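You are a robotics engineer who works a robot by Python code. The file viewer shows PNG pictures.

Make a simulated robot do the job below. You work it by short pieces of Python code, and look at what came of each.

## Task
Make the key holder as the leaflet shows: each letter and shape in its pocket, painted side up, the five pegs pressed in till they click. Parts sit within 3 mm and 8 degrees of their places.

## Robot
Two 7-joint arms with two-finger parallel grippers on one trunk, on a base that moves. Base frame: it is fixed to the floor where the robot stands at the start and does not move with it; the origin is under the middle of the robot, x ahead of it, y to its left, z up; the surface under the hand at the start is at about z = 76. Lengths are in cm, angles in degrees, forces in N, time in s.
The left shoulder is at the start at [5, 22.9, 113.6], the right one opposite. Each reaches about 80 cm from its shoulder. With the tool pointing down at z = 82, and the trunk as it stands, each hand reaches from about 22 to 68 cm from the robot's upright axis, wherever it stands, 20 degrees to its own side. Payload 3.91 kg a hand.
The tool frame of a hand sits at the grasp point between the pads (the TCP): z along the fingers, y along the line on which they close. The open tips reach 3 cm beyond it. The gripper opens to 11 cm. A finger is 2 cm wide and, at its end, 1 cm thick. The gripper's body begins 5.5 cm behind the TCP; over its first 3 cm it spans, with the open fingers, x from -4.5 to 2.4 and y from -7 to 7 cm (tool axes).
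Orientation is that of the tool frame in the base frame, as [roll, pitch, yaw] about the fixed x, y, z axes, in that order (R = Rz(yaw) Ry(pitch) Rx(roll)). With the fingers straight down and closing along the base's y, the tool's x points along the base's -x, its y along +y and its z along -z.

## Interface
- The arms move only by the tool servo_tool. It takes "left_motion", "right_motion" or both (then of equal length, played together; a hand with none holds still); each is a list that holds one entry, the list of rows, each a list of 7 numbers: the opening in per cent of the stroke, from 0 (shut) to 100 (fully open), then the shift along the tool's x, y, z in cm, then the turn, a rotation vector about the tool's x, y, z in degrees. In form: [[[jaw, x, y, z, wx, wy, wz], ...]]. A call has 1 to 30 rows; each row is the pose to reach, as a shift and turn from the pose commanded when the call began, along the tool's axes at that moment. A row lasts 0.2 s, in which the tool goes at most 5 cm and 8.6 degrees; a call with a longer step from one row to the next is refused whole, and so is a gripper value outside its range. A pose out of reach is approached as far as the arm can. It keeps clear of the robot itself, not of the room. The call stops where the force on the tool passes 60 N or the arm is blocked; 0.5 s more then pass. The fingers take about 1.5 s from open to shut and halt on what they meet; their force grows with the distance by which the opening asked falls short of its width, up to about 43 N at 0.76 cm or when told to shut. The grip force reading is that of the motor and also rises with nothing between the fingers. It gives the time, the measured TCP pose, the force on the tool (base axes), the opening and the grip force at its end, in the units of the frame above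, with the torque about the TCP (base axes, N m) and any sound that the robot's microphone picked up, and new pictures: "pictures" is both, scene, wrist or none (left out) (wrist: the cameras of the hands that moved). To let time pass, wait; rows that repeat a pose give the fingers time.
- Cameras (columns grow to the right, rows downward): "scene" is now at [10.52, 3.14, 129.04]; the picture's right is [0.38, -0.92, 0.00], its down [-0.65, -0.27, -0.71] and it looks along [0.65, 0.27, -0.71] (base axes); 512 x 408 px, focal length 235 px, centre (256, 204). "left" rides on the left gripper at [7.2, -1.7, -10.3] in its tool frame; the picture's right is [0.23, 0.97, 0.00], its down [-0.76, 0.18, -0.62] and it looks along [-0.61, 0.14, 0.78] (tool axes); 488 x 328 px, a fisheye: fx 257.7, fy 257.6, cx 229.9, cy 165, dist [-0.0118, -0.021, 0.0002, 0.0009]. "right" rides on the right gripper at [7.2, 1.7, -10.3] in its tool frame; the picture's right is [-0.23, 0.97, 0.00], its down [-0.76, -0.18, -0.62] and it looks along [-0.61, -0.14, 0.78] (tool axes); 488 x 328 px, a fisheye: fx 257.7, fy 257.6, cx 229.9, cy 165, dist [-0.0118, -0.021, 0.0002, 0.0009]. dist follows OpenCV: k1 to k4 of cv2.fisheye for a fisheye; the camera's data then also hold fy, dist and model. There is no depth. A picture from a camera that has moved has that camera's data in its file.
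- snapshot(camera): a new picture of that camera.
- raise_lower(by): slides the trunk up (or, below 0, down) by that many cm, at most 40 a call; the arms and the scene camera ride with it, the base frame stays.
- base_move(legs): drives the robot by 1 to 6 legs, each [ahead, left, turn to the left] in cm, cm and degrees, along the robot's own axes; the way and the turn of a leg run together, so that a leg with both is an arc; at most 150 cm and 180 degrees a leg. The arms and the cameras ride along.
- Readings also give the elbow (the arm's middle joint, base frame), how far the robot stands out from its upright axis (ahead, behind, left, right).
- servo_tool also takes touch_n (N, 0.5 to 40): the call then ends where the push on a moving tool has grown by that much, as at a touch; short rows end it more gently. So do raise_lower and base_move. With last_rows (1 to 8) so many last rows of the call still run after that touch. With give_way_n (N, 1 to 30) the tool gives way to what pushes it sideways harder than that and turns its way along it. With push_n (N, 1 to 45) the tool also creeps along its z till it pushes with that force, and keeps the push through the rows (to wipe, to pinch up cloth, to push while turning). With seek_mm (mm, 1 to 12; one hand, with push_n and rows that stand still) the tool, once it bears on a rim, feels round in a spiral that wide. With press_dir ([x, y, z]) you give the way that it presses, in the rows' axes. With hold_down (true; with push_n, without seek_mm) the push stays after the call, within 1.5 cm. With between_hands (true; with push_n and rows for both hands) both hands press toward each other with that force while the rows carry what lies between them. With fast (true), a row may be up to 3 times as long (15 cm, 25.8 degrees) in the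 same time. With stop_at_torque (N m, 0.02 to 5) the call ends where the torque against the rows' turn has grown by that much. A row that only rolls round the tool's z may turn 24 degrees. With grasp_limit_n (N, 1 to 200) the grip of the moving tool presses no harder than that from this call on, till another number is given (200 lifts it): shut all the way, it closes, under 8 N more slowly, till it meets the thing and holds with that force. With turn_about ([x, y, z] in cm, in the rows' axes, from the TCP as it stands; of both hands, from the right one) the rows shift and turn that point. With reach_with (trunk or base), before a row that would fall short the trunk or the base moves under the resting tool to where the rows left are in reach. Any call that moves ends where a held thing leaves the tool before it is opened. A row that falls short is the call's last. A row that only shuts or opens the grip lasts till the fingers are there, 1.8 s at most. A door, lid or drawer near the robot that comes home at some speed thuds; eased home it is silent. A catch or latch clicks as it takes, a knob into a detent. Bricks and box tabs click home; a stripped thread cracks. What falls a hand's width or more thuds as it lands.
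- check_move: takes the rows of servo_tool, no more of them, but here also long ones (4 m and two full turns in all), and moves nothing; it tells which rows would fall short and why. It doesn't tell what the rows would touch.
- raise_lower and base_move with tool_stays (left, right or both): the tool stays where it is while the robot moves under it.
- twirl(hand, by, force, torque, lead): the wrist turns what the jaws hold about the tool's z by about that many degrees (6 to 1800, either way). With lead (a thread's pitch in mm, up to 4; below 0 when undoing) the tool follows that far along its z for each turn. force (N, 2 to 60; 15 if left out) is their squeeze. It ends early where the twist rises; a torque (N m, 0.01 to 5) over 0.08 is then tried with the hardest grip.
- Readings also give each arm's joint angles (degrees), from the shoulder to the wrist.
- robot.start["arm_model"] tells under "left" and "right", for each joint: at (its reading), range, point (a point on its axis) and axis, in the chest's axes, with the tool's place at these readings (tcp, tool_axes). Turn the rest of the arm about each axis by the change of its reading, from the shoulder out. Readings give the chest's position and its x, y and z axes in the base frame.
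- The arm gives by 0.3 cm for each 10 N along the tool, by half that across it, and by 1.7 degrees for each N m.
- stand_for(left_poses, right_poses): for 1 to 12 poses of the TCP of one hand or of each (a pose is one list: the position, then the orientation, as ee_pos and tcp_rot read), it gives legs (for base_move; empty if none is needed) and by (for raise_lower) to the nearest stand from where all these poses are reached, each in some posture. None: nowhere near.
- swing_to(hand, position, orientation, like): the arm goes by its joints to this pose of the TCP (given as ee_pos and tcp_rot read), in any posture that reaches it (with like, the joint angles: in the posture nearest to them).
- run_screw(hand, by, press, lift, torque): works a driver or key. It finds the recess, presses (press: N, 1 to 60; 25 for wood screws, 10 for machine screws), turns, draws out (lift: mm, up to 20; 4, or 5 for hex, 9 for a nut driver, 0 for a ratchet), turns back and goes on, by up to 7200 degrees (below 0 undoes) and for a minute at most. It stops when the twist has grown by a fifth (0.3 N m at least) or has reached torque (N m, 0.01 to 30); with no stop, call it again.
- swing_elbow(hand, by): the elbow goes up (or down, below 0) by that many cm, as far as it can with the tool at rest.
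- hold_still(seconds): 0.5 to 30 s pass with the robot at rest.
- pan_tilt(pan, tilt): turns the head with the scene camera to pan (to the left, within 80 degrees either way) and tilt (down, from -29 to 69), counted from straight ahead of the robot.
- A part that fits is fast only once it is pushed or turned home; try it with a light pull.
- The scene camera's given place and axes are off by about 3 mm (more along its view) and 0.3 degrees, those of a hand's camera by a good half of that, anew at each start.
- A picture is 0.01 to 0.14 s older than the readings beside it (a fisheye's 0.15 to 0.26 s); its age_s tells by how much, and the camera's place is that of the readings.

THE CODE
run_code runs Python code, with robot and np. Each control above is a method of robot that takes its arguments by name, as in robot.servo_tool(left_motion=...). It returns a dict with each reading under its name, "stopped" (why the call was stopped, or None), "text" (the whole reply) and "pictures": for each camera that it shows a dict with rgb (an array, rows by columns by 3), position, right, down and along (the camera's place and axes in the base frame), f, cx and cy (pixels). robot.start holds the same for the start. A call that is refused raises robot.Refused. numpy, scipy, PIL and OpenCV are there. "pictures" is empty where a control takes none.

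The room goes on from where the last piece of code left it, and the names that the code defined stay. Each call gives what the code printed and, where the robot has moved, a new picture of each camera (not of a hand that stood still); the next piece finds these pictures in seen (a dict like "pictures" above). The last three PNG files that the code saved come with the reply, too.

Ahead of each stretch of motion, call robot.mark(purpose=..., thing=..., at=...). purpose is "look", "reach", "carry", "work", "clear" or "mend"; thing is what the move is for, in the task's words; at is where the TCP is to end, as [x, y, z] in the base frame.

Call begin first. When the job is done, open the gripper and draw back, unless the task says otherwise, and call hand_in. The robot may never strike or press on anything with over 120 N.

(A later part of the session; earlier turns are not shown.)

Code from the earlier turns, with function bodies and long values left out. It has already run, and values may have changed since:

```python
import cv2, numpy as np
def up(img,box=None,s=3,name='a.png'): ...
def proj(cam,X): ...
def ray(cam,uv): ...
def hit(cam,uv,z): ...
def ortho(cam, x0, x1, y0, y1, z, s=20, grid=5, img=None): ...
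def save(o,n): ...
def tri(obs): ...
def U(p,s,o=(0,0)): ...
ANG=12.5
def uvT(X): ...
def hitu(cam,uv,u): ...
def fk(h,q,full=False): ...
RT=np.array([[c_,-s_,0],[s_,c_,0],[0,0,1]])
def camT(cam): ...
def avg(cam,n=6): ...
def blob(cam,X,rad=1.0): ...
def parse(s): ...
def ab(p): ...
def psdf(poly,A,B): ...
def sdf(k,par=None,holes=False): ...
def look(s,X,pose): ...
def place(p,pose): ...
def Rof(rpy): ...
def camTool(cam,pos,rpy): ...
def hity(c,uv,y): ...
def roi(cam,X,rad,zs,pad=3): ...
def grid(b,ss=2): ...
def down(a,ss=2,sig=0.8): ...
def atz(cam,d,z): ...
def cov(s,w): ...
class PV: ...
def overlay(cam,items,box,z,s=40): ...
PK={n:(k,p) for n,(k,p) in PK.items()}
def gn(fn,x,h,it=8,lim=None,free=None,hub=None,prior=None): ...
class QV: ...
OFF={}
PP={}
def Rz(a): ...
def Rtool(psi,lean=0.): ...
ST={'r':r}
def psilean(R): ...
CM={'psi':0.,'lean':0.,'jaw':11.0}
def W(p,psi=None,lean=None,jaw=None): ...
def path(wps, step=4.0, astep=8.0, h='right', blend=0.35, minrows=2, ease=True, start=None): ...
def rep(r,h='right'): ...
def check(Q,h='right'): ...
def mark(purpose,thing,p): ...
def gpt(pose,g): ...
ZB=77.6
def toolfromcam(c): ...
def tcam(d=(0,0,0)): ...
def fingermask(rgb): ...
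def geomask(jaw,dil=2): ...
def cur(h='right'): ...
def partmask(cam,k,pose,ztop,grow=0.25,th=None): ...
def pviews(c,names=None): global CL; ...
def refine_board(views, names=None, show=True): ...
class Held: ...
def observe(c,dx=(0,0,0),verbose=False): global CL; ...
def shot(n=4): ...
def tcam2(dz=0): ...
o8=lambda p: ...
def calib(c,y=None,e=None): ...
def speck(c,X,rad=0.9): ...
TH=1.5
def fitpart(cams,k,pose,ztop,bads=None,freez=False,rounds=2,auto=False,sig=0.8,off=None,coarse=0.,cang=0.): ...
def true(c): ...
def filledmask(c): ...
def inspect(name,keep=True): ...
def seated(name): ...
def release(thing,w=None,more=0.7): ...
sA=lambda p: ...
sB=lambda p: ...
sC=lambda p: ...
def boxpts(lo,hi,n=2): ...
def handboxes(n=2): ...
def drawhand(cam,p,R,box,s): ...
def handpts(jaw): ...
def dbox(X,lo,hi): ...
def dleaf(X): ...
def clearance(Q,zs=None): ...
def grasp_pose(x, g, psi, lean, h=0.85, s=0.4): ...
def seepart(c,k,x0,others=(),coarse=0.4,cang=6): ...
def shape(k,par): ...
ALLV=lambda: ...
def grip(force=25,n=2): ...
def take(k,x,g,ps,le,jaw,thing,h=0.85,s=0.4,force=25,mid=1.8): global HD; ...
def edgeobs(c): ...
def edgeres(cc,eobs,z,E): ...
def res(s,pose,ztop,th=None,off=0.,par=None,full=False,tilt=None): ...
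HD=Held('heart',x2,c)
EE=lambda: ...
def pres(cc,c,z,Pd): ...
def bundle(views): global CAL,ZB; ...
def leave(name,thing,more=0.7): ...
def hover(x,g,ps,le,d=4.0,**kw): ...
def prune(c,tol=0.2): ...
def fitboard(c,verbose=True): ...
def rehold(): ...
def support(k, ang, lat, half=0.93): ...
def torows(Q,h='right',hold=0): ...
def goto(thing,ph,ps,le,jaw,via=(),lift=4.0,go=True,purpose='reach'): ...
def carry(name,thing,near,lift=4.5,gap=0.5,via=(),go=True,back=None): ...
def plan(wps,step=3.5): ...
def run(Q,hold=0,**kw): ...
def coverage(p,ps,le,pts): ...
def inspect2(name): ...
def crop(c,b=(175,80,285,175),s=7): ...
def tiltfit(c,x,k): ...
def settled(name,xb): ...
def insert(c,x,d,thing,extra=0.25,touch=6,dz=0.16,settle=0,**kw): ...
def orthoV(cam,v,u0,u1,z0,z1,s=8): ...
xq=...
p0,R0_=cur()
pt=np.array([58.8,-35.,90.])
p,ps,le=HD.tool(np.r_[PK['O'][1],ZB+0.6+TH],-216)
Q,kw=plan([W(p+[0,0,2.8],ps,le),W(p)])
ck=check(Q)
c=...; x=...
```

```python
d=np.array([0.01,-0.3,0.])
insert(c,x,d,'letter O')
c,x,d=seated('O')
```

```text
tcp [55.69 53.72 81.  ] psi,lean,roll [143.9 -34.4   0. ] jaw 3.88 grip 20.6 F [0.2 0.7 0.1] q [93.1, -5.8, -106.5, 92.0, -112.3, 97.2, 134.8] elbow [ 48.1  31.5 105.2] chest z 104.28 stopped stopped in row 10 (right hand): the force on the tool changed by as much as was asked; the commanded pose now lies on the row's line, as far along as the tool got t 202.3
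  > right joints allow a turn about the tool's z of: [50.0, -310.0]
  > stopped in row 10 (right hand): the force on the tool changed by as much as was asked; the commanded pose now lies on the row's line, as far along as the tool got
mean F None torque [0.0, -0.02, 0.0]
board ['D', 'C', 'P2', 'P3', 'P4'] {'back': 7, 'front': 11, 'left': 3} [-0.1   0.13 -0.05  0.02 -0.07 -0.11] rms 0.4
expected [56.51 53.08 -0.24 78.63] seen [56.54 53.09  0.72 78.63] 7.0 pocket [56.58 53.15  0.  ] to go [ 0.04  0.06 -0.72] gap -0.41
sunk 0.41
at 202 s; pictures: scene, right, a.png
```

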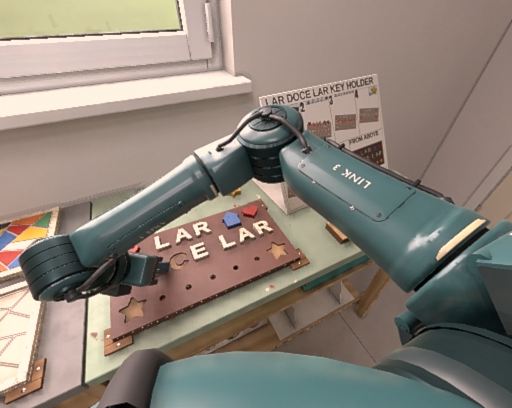

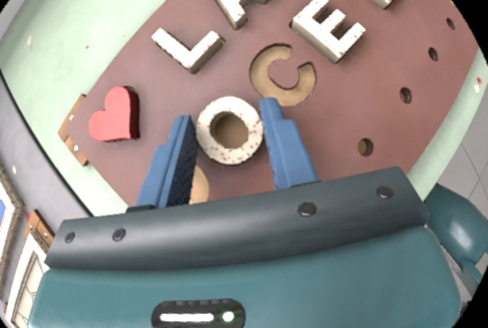

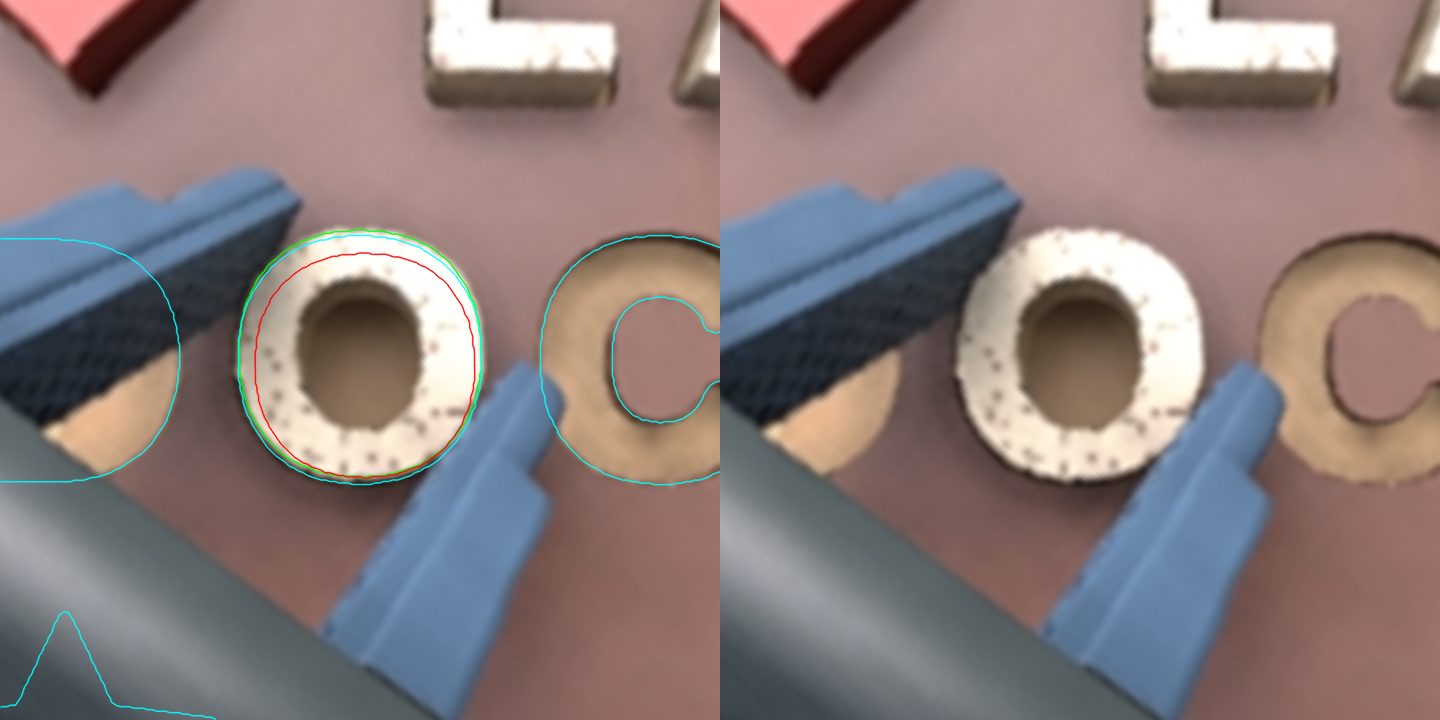

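```python
import inspect as _insp
print(cur(), CM)
names=['W','path','plan','check','clearance','run','mark','rep','shot','avg','seepart','support','grasp_pose','hover','goto','take','grip','carry','inspect2','insert','seated','release','leave','settled','fitpart','tiltfit','fitboard','true']
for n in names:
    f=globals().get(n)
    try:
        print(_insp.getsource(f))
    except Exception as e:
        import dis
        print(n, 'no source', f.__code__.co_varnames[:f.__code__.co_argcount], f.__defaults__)
```

```text
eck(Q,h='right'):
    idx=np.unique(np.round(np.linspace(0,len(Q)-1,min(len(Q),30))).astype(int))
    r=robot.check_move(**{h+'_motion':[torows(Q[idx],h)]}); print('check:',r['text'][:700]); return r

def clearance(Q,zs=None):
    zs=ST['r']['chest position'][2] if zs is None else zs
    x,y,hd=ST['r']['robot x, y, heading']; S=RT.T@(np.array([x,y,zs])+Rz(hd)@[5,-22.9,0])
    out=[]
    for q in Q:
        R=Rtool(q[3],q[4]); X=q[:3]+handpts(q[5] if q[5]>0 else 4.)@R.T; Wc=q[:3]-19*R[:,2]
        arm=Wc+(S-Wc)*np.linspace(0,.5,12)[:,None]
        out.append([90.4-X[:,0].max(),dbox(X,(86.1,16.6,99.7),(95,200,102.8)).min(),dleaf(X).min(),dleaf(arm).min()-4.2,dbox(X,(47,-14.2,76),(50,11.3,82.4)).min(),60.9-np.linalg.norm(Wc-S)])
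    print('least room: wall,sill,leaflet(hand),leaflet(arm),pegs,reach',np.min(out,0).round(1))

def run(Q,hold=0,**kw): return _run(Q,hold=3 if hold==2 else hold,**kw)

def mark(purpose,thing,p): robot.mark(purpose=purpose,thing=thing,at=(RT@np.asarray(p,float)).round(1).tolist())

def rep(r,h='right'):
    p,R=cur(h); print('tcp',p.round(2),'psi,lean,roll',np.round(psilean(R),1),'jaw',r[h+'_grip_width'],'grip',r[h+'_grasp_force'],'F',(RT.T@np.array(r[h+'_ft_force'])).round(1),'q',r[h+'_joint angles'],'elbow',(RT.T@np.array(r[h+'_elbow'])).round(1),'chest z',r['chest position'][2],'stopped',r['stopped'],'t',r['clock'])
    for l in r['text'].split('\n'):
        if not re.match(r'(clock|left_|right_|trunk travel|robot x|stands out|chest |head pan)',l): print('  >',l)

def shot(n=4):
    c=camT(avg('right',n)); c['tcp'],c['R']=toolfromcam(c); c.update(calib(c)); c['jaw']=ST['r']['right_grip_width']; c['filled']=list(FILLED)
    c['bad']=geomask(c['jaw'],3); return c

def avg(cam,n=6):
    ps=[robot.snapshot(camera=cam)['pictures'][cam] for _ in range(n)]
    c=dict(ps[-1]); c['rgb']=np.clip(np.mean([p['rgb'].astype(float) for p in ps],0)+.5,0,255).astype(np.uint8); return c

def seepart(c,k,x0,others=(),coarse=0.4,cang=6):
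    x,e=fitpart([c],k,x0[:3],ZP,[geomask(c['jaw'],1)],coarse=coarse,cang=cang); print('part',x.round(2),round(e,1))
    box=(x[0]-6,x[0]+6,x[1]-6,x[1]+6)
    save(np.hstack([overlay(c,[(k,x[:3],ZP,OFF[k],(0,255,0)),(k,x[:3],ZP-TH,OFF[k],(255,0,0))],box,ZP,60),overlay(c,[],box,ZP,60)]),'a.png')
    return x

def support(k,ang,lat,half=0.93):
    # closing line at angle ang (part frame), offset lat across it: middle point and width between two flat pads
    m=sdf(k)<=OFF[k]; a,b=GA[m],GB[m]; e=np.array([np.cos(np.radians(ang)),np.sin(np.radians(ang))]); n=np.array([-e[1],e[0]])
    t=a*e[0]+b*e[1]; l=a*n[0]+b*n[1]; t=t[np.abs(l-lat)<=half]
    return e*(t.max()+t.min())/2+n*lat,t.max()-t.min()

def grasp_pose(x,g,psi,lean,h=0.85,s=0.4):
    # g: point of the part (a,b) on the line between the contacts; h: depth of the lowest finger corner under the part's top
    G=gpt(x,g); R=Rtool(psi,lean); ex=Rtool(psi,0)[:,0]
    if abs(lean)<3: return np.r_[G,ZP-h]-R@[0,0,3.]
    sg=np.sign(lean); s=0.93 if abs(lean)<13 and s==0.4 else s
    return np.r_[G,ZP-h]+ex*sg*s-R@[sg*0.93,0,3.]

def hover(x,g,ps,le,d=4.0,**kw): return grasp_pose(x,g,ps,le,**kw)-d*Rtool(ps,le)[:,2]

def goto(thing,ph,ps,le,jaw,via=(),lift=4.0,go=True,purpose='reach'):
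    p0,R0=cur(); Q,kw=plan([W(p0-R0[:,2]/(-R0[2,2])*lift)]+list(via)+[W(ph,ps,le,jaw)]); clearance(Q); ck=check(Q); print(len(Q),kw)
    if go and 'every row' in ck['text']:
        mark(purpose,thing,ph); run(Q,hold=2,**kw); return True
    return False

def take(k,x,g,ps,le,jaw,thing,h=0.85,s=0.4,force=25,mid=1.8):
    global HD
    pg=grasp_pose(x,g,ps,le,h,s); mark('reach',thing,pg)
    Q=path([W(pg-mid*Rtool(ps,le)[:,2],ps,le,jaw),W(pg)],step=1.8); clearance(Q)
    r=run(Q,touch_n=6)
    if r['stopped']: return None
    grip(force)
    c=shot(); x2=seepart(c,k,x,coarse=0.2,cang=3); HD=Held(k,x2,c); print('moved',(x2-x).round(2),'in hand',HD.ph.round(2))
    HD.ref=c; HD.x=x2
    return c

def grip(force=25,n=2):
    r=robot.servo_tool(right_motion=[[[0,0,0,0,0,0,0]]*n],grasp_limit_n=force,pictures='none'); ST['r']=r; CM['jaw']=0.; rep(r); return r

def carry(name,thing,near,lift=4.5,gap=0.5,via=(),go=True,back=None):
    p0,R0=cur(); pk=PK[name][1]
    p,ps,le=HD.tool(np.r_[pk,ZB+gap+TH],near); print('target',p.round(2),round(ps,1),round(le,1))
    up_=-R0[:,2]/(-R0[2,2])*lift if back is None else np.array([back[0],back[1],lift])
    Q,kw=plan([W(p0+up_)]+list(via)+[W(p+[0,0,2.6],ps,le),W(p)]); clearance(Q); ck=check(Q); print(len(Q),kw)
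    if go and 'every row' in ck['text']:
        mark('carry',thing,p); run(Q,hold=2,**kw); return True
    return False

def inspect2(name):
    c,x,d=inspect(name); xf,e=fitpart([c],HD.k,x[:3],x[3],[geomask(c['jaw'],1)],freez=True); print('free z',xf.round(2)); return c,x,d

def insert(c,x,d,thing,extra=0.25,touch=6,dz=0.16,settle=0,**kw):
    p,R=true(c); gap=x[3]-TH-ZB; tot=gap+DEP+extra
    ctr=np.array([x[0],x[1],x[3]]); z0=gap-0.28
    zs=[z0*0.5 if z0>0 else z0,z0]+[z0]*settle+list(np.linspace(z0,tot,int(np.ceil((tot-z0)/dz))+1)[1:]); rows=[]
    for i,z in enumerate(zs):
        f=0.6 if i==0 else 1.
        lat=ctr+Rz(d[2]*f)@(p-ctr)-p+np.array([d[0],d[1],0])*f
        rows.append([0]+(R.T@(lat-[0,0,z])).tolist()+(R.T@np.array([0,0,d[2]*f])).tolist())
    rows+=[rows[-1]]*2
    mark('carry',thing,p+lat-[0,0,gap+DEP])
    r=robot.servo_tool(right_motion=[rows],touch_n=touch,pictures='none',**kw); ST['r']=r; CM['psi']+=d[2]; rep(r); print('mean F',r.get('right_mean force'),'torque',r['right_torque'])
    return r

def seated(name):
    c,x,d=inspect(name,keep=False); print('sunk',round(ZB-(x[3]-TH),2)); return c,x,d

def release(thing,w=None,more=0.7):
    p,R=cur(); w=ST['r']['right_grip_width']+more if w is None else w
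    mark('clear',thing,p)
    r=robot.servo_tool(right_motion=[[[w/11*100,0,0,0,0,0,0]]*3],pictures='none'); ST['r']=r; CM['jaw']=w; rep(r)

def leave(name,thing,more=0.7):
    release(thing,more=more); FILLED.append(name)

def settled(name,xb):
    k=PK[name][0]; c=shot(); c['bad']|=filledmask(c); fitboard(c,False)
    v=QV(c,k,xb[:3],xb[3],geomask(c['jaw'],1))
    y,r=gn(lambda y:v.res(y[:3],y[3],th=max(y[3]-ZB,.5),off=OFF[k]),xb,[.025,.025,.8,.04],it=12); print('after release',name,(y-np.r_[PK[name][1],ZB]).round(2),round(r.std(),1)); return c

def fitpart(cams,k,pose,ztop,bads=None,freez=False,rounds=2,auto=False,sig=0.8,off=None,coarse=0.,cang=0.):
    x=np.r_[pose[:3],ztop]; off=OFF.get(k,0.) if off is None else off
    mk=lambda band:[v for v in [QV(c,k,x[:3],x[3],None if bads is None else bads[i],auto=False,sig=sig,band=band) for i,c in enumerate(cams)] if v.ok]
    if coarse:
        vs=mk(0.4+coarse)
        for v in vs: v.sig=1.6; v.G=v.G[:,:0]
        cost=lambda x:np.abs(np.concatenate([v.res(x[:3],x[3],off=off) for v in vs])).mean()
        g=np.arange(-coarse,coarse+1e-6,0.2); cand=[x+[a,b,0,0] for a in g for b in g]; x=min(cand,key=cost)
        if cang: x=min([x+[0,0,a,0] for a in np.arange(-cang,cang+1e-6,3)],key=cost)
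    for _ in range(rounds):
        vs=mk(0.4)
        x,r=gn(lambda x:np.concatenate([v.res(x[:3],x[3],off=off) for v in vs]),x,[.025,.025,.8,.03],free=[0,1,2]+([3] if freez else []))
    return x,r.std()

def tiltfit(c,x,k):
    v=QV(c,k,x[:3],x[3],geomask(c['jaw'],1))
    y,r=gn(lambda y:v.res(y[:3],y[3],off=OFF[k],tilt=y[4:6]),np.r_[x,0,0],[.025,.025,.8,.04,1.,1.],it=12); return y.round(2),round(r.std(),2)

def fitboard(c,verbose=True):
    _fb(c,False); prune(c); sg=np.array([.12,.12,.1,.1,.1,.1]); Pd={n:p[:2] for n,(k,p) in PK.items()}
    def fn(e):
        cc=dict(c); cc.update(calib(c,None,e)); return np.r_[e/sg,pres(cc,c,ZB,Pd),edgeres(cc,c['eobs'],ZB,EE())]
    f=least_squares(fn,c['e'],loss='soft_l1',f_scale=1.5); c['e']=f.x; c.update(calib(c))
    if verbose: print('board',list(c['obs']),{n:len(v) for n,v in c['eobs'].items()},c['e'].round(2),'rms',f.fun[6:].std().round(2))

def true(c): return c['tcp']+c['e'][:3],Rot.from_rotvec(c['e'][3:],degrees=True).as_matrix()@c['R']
at 202 s; pictures: none, as the robot has not moved
```

```python
print(cur(),CM); rep(ST['r']); print(PP); print(PK); print(OFF)
```

```text
(array([55.69177214, 53.71649388, 81.00092227]), array([[ 0.66598009, -0.58969093,  0.45689661],
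       [-0.48653458, -0.807593  , -0.33335378],
       [ 0.56550761, -0.00029189, -0.82470144]])) {'psi': np.float64(-216.00789977816098), 'lean': np.float64(-34.14810297292673), 'jaw': np.float64(0.0)}
tcp [55.69 53.72 81.  ] psi,lean,roll [143.9 -34.4   0. ] jaw 3.88 grip 20.6 F [0.2 0.7 0.1] q [93.1, -5.8, -106.5, 92.0, -112.3, 97.2, 134.8] elbow [ 48.1  31.5 105.2] chest z 104.28 stopped stopped in row 10 (right hand): the force on the tool changed by as much as was asked; the commanded pose now lies on the row's line, as far along as the tool got t 202.3
  > right joints allow a turn about the tool's z of: [50.0, -310.0]
  > stopped in row 10 (right hand): the force on the tool changed by as much as was asked; the commanded pose now lies on the row's line, as far along as the tool got
{'Lb': array([69.82976775, 47.55595448, 98.26475767, 77.7       ]), 'Lr': array([55.46692102, 17.39768913, 69.17123859, 77.47      ]), 'Hr': array([  48.95525878,   17.01138748, -148.42973944,   77.7       ]), 'C': array([ 55.52740639,   7.29604422, -97.94083011,  77.47      ]), 'D': array([55.60366622, -1.35680122, 76.88136871, 77.47      ]), 'Aa': array([ 54.99084502, -11.05531249, -84.72531084,  77.7       ]), 'E': array([ 55.41981745, -19.84247208, -42.02350618,  77.47      ]), 'Ab': array([ 46.82978586, -21.30099491,  81.62305128,  77.7       ]), 'Ra': array([ 82.71502483,  48.8369235 , 170.31052669,  77.47      ]), 'Rb': array([ 85.26169332,  41.36605489, 203.0965211 ,  77.47      ]), 'Hb': array([84.72946742, 34.49653857,  8.25485798, 77.42261348]), 'Ho': array([ 77.6607561 ,  39.62707901, 228.41997561,  77.47      ]), 'Sa': array([74.25574319, 28.64836435, 90.04394303, 77.7       ]), 'Sb': array([83.37961919, 26.18184727, 18.96113379, 77.47      ]), 'O': array([ 85.72495358, -21.54310121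, -15.23549091,  77.47      ])}
{'H1': ('heart', array([62.81045124, 57.60875143,  0.        ])), 'L1': ('L', array([62.80436278, 50.47361243,  0.        ])), 'A1': ('A', array([62.81405123, 45.96254607,  0.        ])), 'R1': ('R', array([62.79873844, 41.15673242,  0.        ])), 'Ho': ('house', array([62.81477747, 33.58446154,  0.        ])), 'H2': ('heart', array([62.8223134 , 28.07153915,  0.        ])), 'D': ('D', array([56.57571714, 57.98409949,  0.        ])), 'O': ('O', array([56.58018954, 53.15416724,  0.        ])), 'C': ('C', array([56.57796545, 48.22116275,  0.        ])), 'E': ('E', array([56.59680004, 43.6355843 ,  0.        ])), 'L2': ('L', array([56.60399921, 37.03055883,  0.        ])), 'A2': ('A', array([56.61110757, 32.54732924,  0.        ])), 'R2': ('R', array([56.59358773, 27.75554619,  0.        ])), 'S1': ('star', array([49.72668512, 58.07027906,  0.        ])), 'S2': ('star', array([49.78387323, 27.57628332,  0.        ])), 'P1': ('hole', array([49.55768696, 52.87989539,  0.        ])), 'P2': ('hole', array([49.57694626, 47.84259354,  0.        ])), 'P3': ('hole', array([49.61897809, 42.84969063,  0.        ])), 'P4': ('hole', array([49.61510348, 37.82260136,  0.        ])), 'P5': ('hole', array([49.64752269, 32.81615774,  0.        ]))}
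{'L': 0.075, 'E': 0.075, 'A': 0.075, 'R': 0.075, 'D': 0.075, 'O': 0.075, 'C': 0.075, 'heart': 0.0, 'house': 0.0, 'star': 0.0}
at 202 s; pictures: none, as the robot has not moved
```

```python
S9=camT(avg('scene',6)); up(S9['rgb'],s=2,name='a.png')
c=shot(); up(c['rgb'],s=2,name='b.png')
for k in ['C','D']:
    for ang in (0,90):
        for lat in (-0.6,-0.3,0,0.3,0.6):
            g,w=support(k,ang,lat); print(k,ang,lat,g.round(2),round(w,2))
```

```text
C 0 -0.6 [ 0.  -0.6] 3.85
C 0 -0.3 [ 0.  -0.3] 3.85
C 0 0 [0. 0.] 3.85
C 0 0.3 [0.  0.3] 3.85
C 0 0.6 [0.  0.6] 3.85
C 90 -0.6 [0.6  0.02] 3.5
C 90 -0.3 [0.3  0.03] 3.5
C 90 0 [0. 0.] 3.55
C 90 0.3 [-0.3  0. ] 3.55
C 90 0.6 [-0.6  0. ] 3.55
D 0 -0.6 [ 0.  -0.6] 3.7
D 0 -0.3 [ 0.  -0.3] 3.7
D 0 0 [0. 0.] 3.7
D 0 0.3 [0.  0.3] 3.7
D 0 0.6 [0.  0.6] 3.7
D 90 -0.6 [ 0.6 -0. ] 3.35
D 90 -0.3 [ 0.3 -0. ] 3.35
D 90 0 [0. 0.] 3.35
D 90 0.3 [-0.3  0. ] 3.35
D 90 0.6 [-0.6  0. ] 3.35
at 202 s; pictures: a.png, b.png
```

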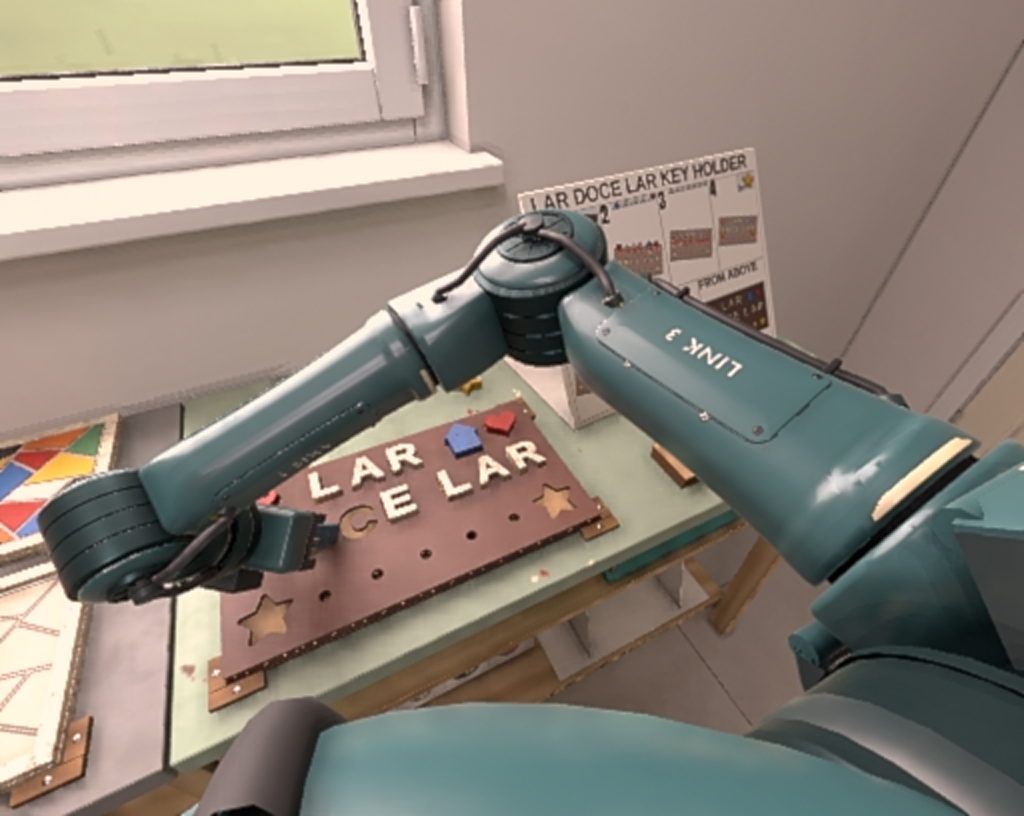

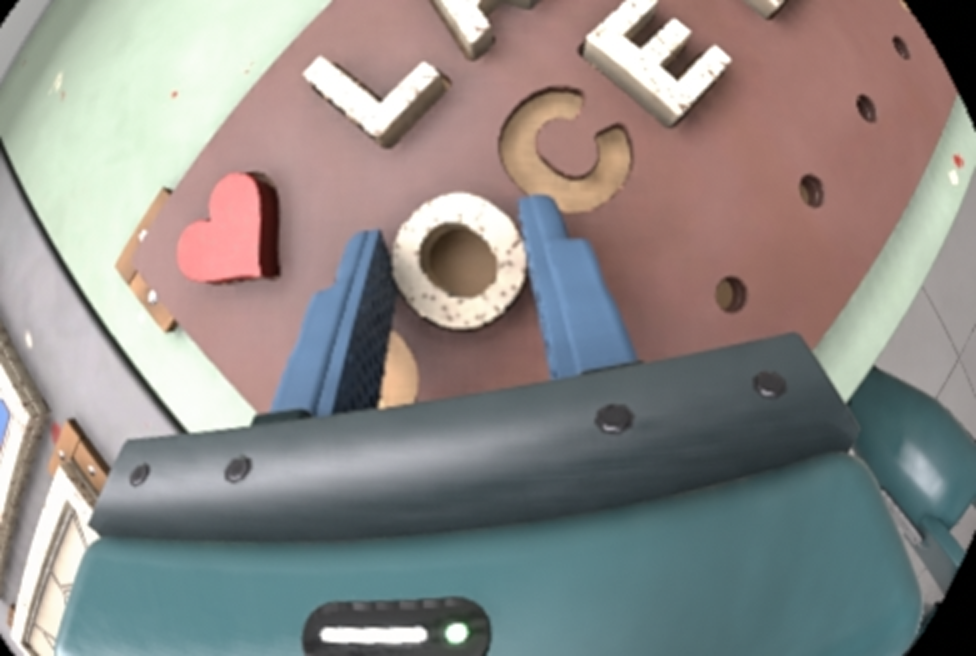

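```python
xO=np.r_[PK['O'][1][:2],0,ZB+1.05]
leave('O','letter O',more=0.7)
c=settled('O',xO)
x=PP['C']; g,w=support('C',0,0.0); ps=x[2]-90; le=-15; jaw=w+1.3
ph=hover(x,g,ps,le); print(ph,ps)
Qg=np.array([np.r_[grasp_pose(x,g,ps,le),ps,le,jaw]]); clearance(Qg)
goto('letter C',ph,ps,le,jaw,via=[W((55,40,86),-205,-25,jaw),W((54.5,16,86),ps,le)],go=False)
```

```text
tcp [55.7  53.71 81.  ] psi,lean,roll [143.9 -34.4   0. ] jaw 4.61 grip 0.1 F [-0.5  0.3 -0.2] q [93.1, -5.8, -106.5, 92.0, -112.3, 97.2, 134.8] elbow [ 48.1  31.5 105.2] chest z 104.29 stopped None t 203.3
  > right joints allow a turn about the tool's z of: [50.0, -310.0]
after release O [-0.04 -0.07  0.39  1.1 ] 6.7
[54.22657815  7.477494   83.6221825 ] -187.94083011103385
least room: wall,sill,leaflet(hand),leaflet(arm),pegs,reach [28.5 27.4  2.8 15.5  1.5 22.9]
least room: wall,sill,leaflet(hand),leaflet(arm),pegs,reach [29.3 25.2  5.6 18.3  2.8 16. ]
check: every row is in reach
16 {}
at 203 s; pictures: scene, right
```

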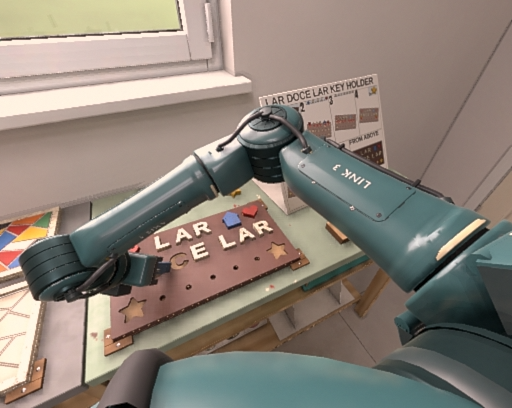

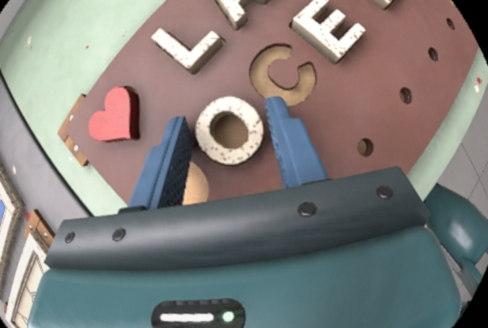

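```python
goto('letter C',ph,ps,le,jaw,via=[W((55,40,86),-205,-25,jaw),W((54.5,16,86),ps,le)])
c=shot(); cC=c; x=seepart(c,'C',PP['C']); up(c['rgb'],s=2,name='b.png')
```

```text
least room: wall,sill,leaflet(hand),leaflet(arm),pegs,reach [29.3 25.2  5.6 18.3  2.8 16. ]
check: every row is in reach
16 {}
tcp [54.17  7.47 83.55] psi,lean,roll [171.9 -14.9   0.2] jaw 5.06 grip 0.0 F [ 0.5 -0.6  0. ] q [96.4, 84.9, -101.5, 113.3, -100.5, 72.9, 37.6] elbow [ 22.   -4.4 104.6] chest z 104.32 stopped None t 207.2
  > right joints allow a turn about the tool's z of: [130.0, -210.0]
part [ 55.39   7.45 -98.26  77.47] 6.6
at 207 s; pictures: scene, right, a.png, b.png
```

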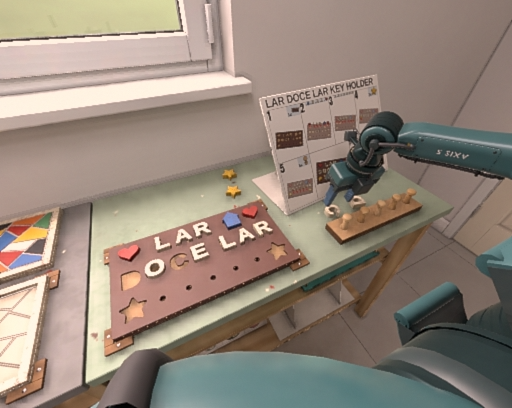

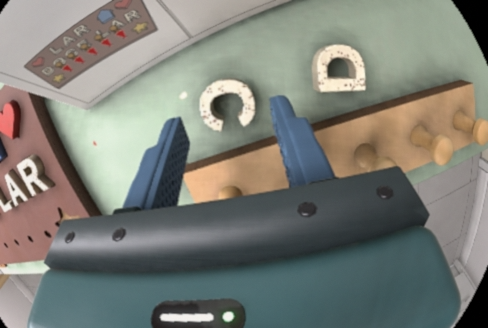

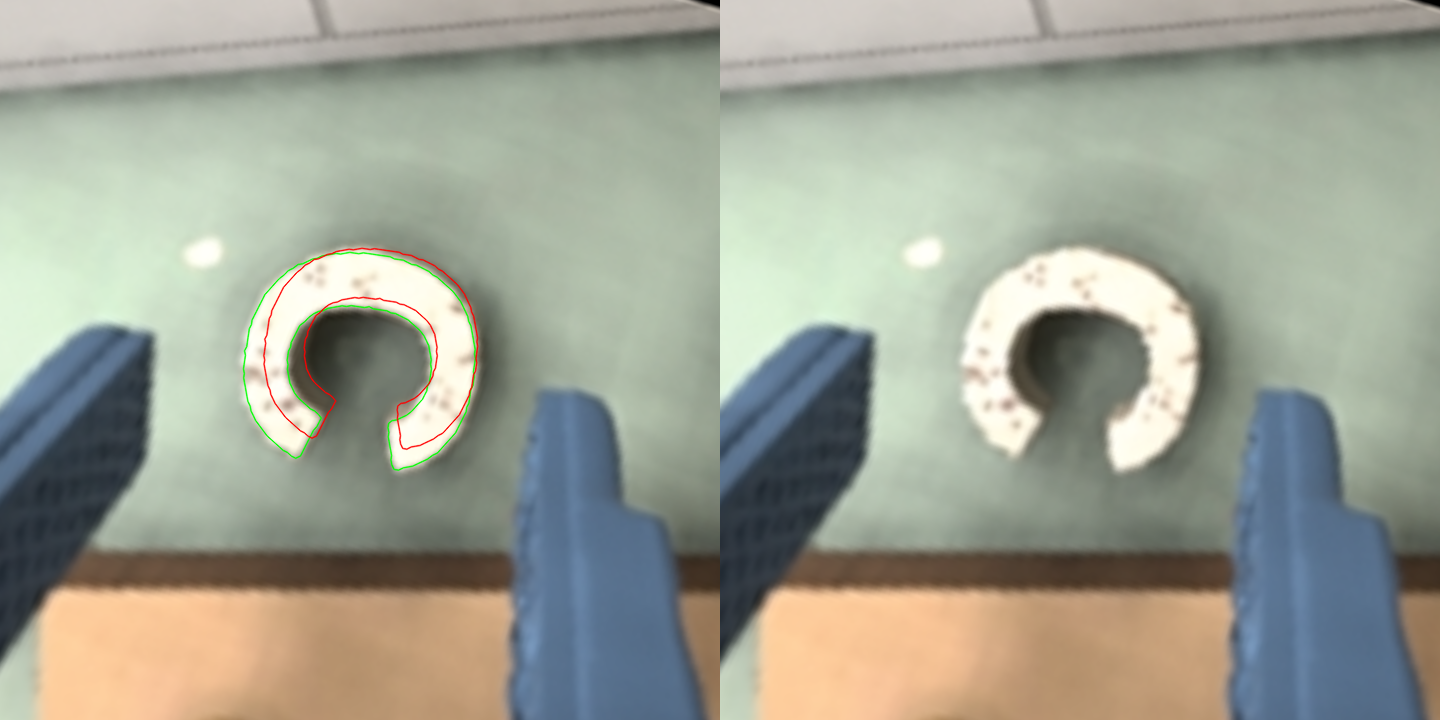

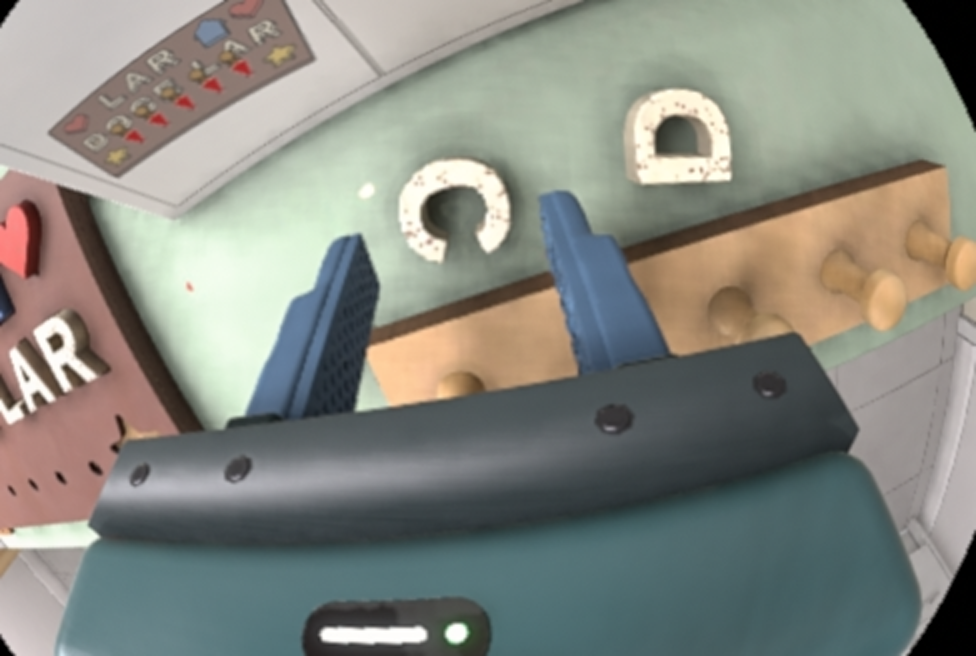

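```python
PP['C']=x; ps=x[2]-90
c=take('C',x,g,ps,le,jaw,'letter C',force=21)
carry('C','letter C',-90,lift=5.5,via=[W((55,20,86),-165,le),W((56,38,85),-105,le)],go=False)
```

```text
least room: wall,sill,leaflet(hand),leaflet(arm),pegs,reach [28.6 27.5  2.9 15.6  1.5 23.1]
tcp [55.09  7.67 80.01] psi,lean,roll [172.  -15.2  -0.1] jaw 5.06 grip 0.1 F [ 0.  -0.3  0.4] q [91.8, 82.1, -103.7, 110.8, -103.9, 66.9, 39.4] elbow [ 23.2  -4.  104.3] chest z 104.32 stopped None t 209.3
  > right joints allow a turn about the tool's z of: [130.0, -210.0]
tcp [55.12  7.68 80.02] psi,lean,roll [172.  -15.2  -0.1] jaw 3.79 grip 18.1 F [ 0.3 -0.1  0. ] q [91.8, 82.1, -103.7, 110.7, -103.9, 66.9, 39.4] elbow [ 23.2  -4.  104.3] chest z 104.32 stopped None t 210.7
  > right joints allow a turn about the tool's z of: [130.0, -210.0]
part [ 55.36   7.59 -99.51  77.47] 6.8
moved [-0.03  0.14 -1.25  0.  ] in hand [-0.43  0.05  2.53]
target [56.53 47.97 82.09] -88.5 -15.2
least room: wall,sill,leaflet(hand),leaflet(arm),pegs,reach [27.7 23.5  4.3 16.9  2.9 18.4]
check: every row is in reach
17 {}
at 211 s; pictures: scene, right, a.png
```

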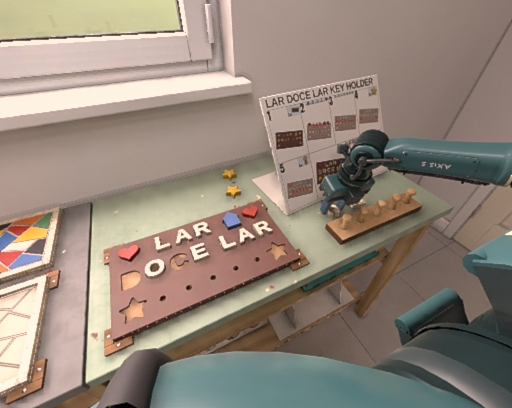

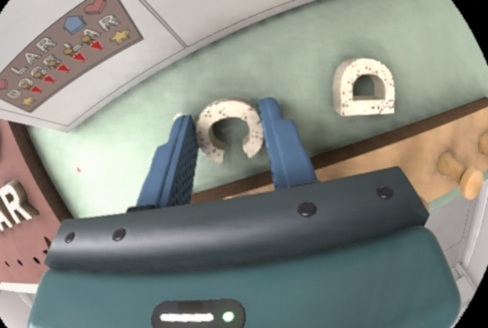

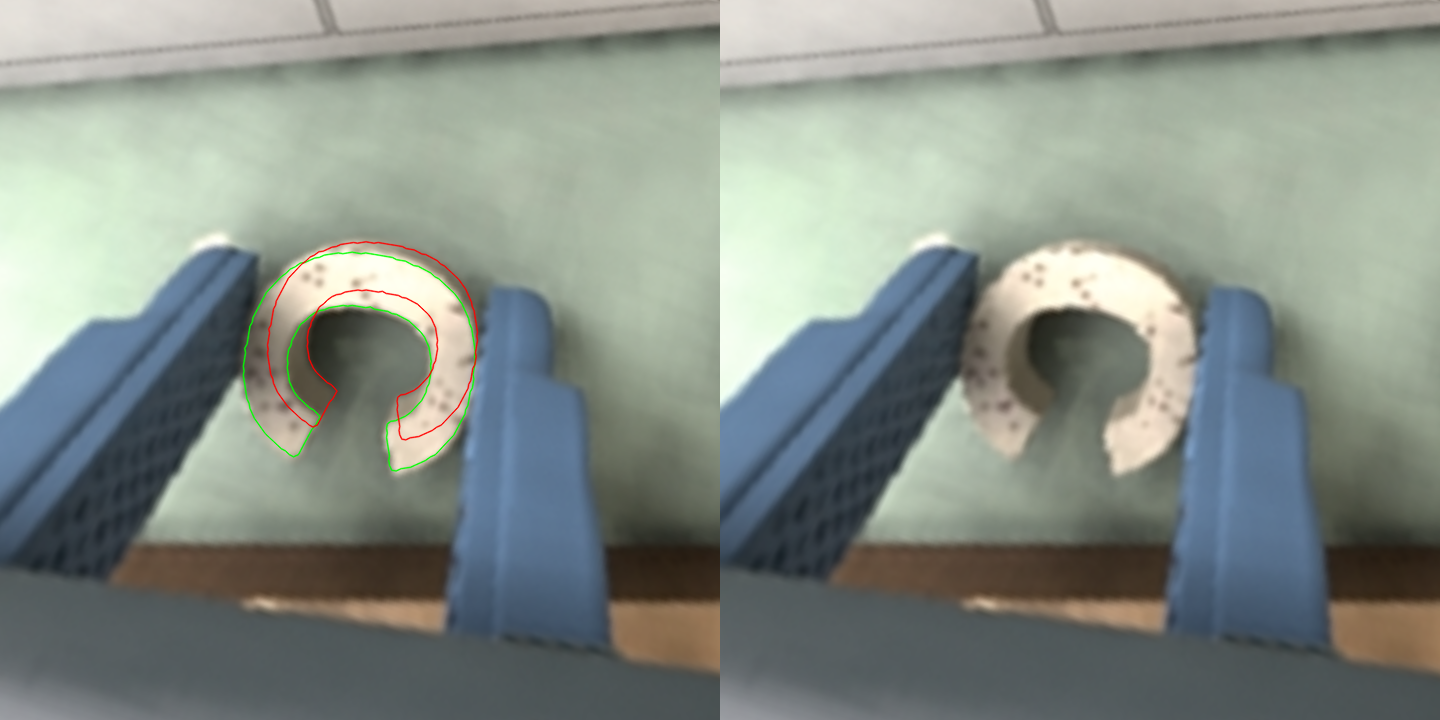

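```python
carry('C','letter C',-90,lift=5.5,via=[W((55,20,86),-165,le),W((56,38,85),-105,le)])
c,x,d=inspect2('C')
```

```text
target [56.53 47.97 82.09] -88.5 -15.2
least room: wall,sill,leaflet(hand),leaflet(arm),pegs,reach [27.7 23.5  4.3 16.9  2.9 18.4]
check: every row is in reach
17 {}
tcp [56.52 47.85 81.92] psi,lean,roll [-88.8 -14.9   0.1] jaw 3.79 grip 19.0 F [-0.3 -0.4  0.4] q [91.9, 24.5, -99.8, 98.5, -84.6, 66.6, -19.3] elbow [ 46.2  15.1 105. ] chest z 104.29 stopped None t 214.8
  > right joints allow a turn about the tool's z of: [190.0, -150.0]
drop C [0.68 0.6 ]
board ['D', 'S1', 'P1', 'P2'] {'back': 11, 'front': 14} [ 0.08  0.01 -0.1   0.07  0.03  0.05] rms 0.68
expected [56.64 48.1  -0.22 79.27] seen [56.64 48.12  0.39 79.27] 6.7 pocket [56.58 48.22  0.  ] to go [-0.06  0.11 -0.39] gap 0.23
free z [56.67 48.16  0.13 79.48]
at 215 s; pictures: scene, right, a.png
```

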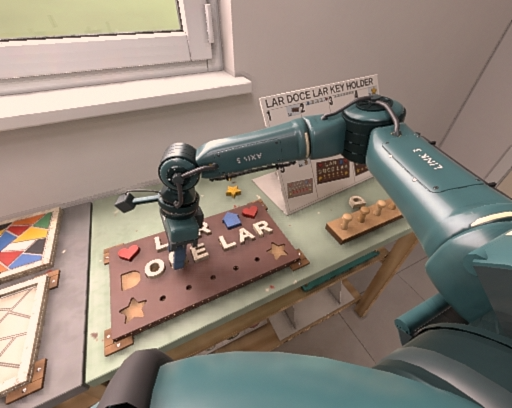

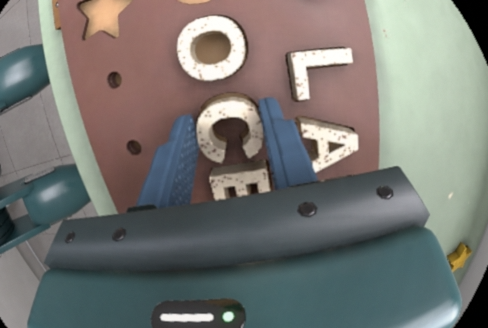

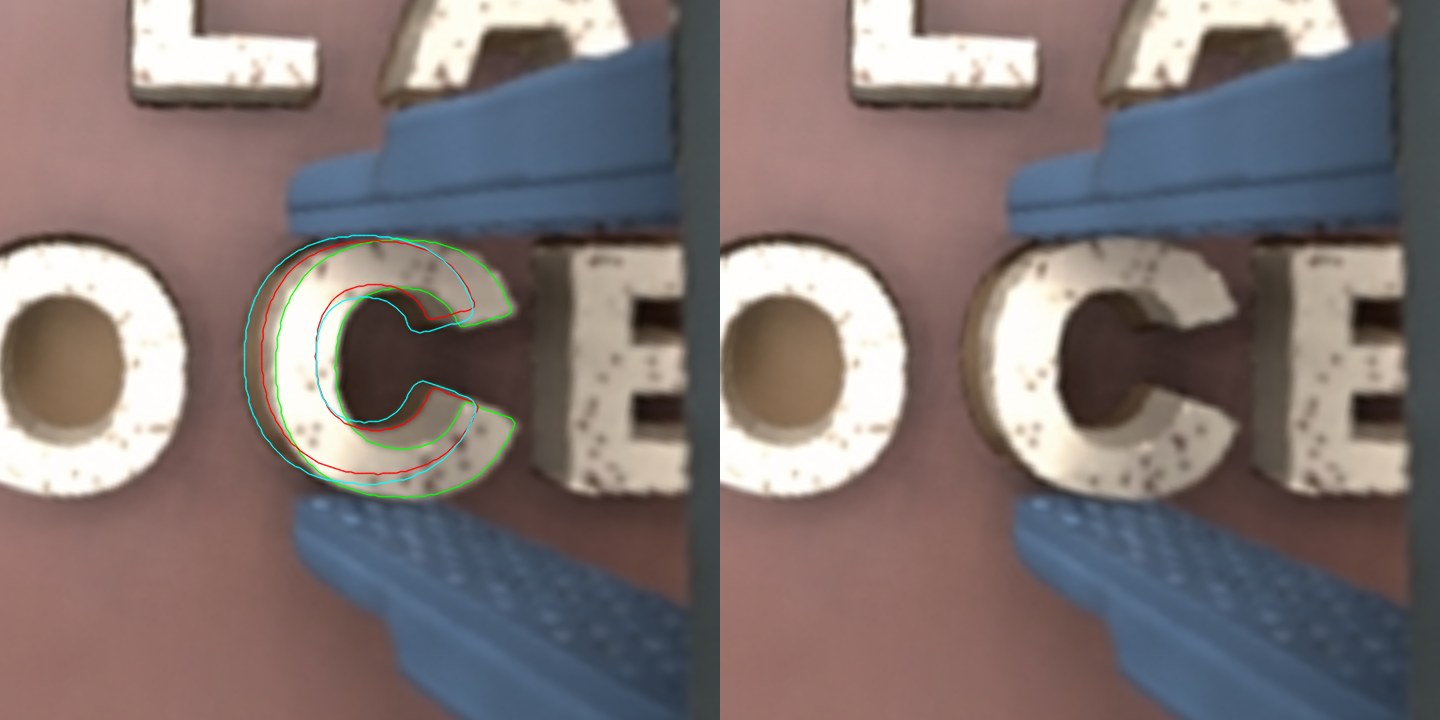

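```python
d2=np.array([-0.06,0.07,-0.2]); x2=x.copy(); x2[3]+=0.08
r=insert(c,x2,d2,'letter C')
c,x,d=seated('C'); print(tiltfit(c,x,'C'))
```

```text
tcp [56.67 47.82 81.59] psi,lean,roll [-88.8 -14.9   0. ] jaw 3.79 grip 18.5 F [-0.8 -0.7 -0.2] q [91.6, 24.6, -99.9, 98.6, -84.9, 66.5, -19.3] elbow [ 46.3  14.9 104.9] chest z 104.28 stopped stopped in row 7 (right hand): the force on the tool changed by as much as was asked; the commanded pose now lies on the row's line, as far along as the tool got t 216.7
  > right joints allow a turn about the tool's z of: [190.0, -150.0]
  > stopped in row 7 (right hand): the force on the tool changed by as much as was asked; the commanded pose now lies on the row's line, as far along as the tool got
mean F None torque [-0.03, -0.02, -0.02]
drop C [-0.17  0.18]
board ['D', 'S1', 'P1', 'P2'] {'back': 11, 'front': 14} [-0.1  -0.05 -0.01  0.03  0.07  0.01] rms 0.42
expected [56.61 48.01 -0.25 79.03] seen [56.6  48.02  0.3  79.03] 6.9 pocket [56.58 48.22  0.  ] to go [-0.02  0.2  -0.3 ] gap -0.01
sunk 0.01
(array([56.63, 48.07,  0.04, 79.26,  0.15, -0.22]), np.float64(6.41))
at 217 s; pictures: scene, a.png
```

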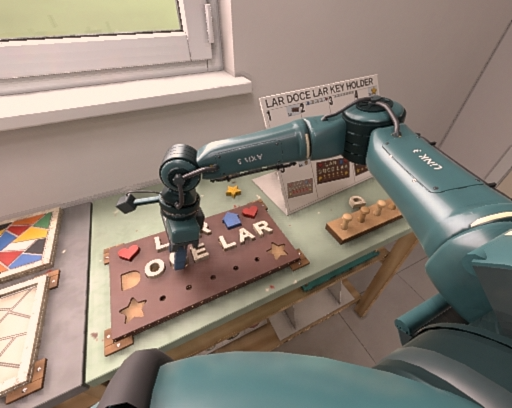

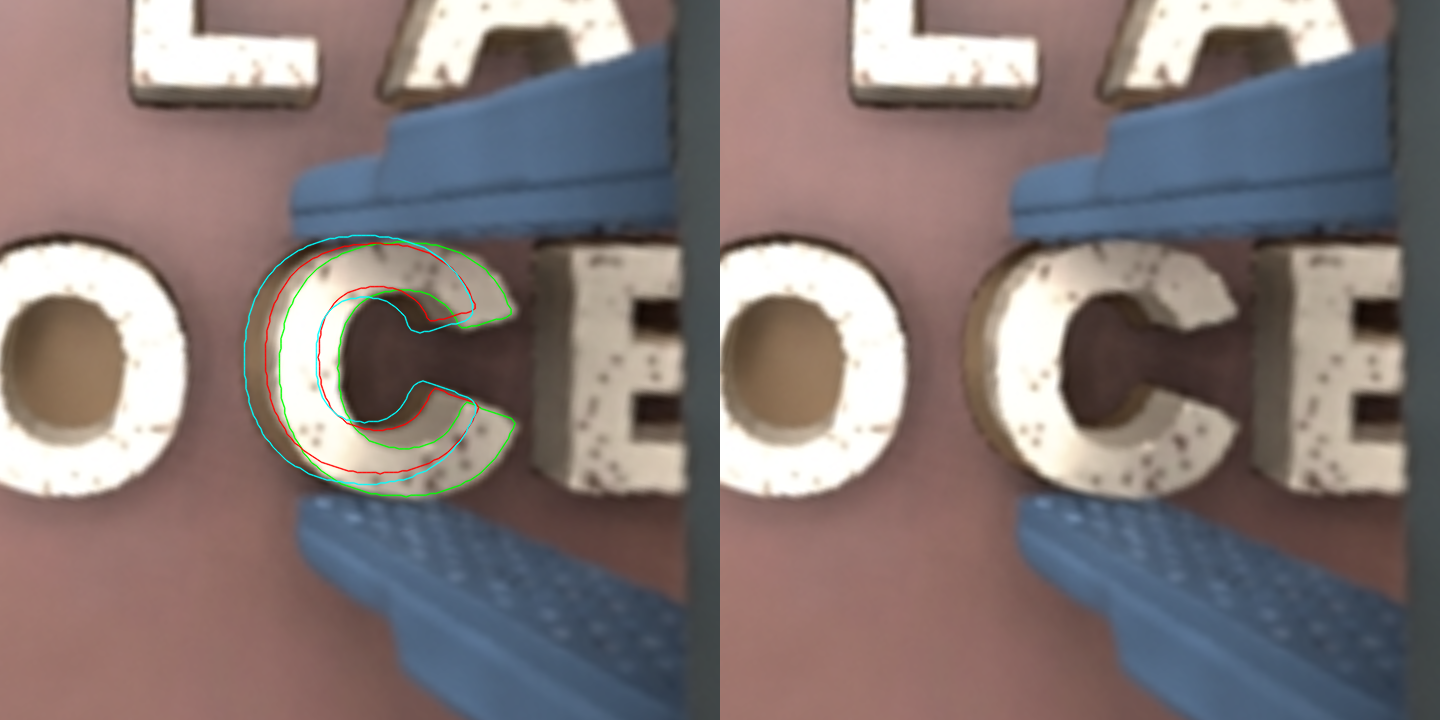

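```python
d2=np.array([-0.02,0.19,-0.1]); x2=x.copy(); x2[3]+=0.1
r=insert(c,x2,d2,'letter C',settle=1)
c,x,d=seated('C'); print(tiltfit(c,x,'C'))
```

```text
tcp [56.51 47.97 80.98] psi,lean,roll [-88.8 -15.2  -0.1] jaw 3.79 grip 18.7 F [0.1 0.9 0.6] q [90.9, 24.4, -100.2, 98.6, -85.7, 65.7, -19.0] elbow [ 46.2  15.2 104.4] chest z 104.28 stopped stopped in row 12 (right hand): the force on the tool changed by as much as was asked; the commanded pose now lies on the row's line, as far along as the tool got t 219.5
  > right joints allow a turn about the tool's z of: [190.0, -150.0]
  > stopped in row 12 (right hand): the force on the tool changed by as much as was asked; the commanded pose now lies on the row's line, as far along as the tool got
mean F [-1.64, -0.61, 6.19] torque [0.02, 0.0, 0.0]
board ['D', 'S1', 'P1', 'P2'] {'back': 10, 'front': 13} [-0.03 -0.01 -0.01  0.05  0.03  0.05] rms 0.47
expected [56.53 48.21 -0.26 78.42] seen [56.52 48.22  0.47 78.42] 7.0 pocket [56.58 48.22  0.  ] to go [ 0.05  0.   -0.47] gap -0.62
sunk 0.62
(array([56.55, 48.26,  0.21, 78.63, -0.26, -0.6 ]), np.float64(6.6))
at 219 s; pictures: scene, right, a.png
```

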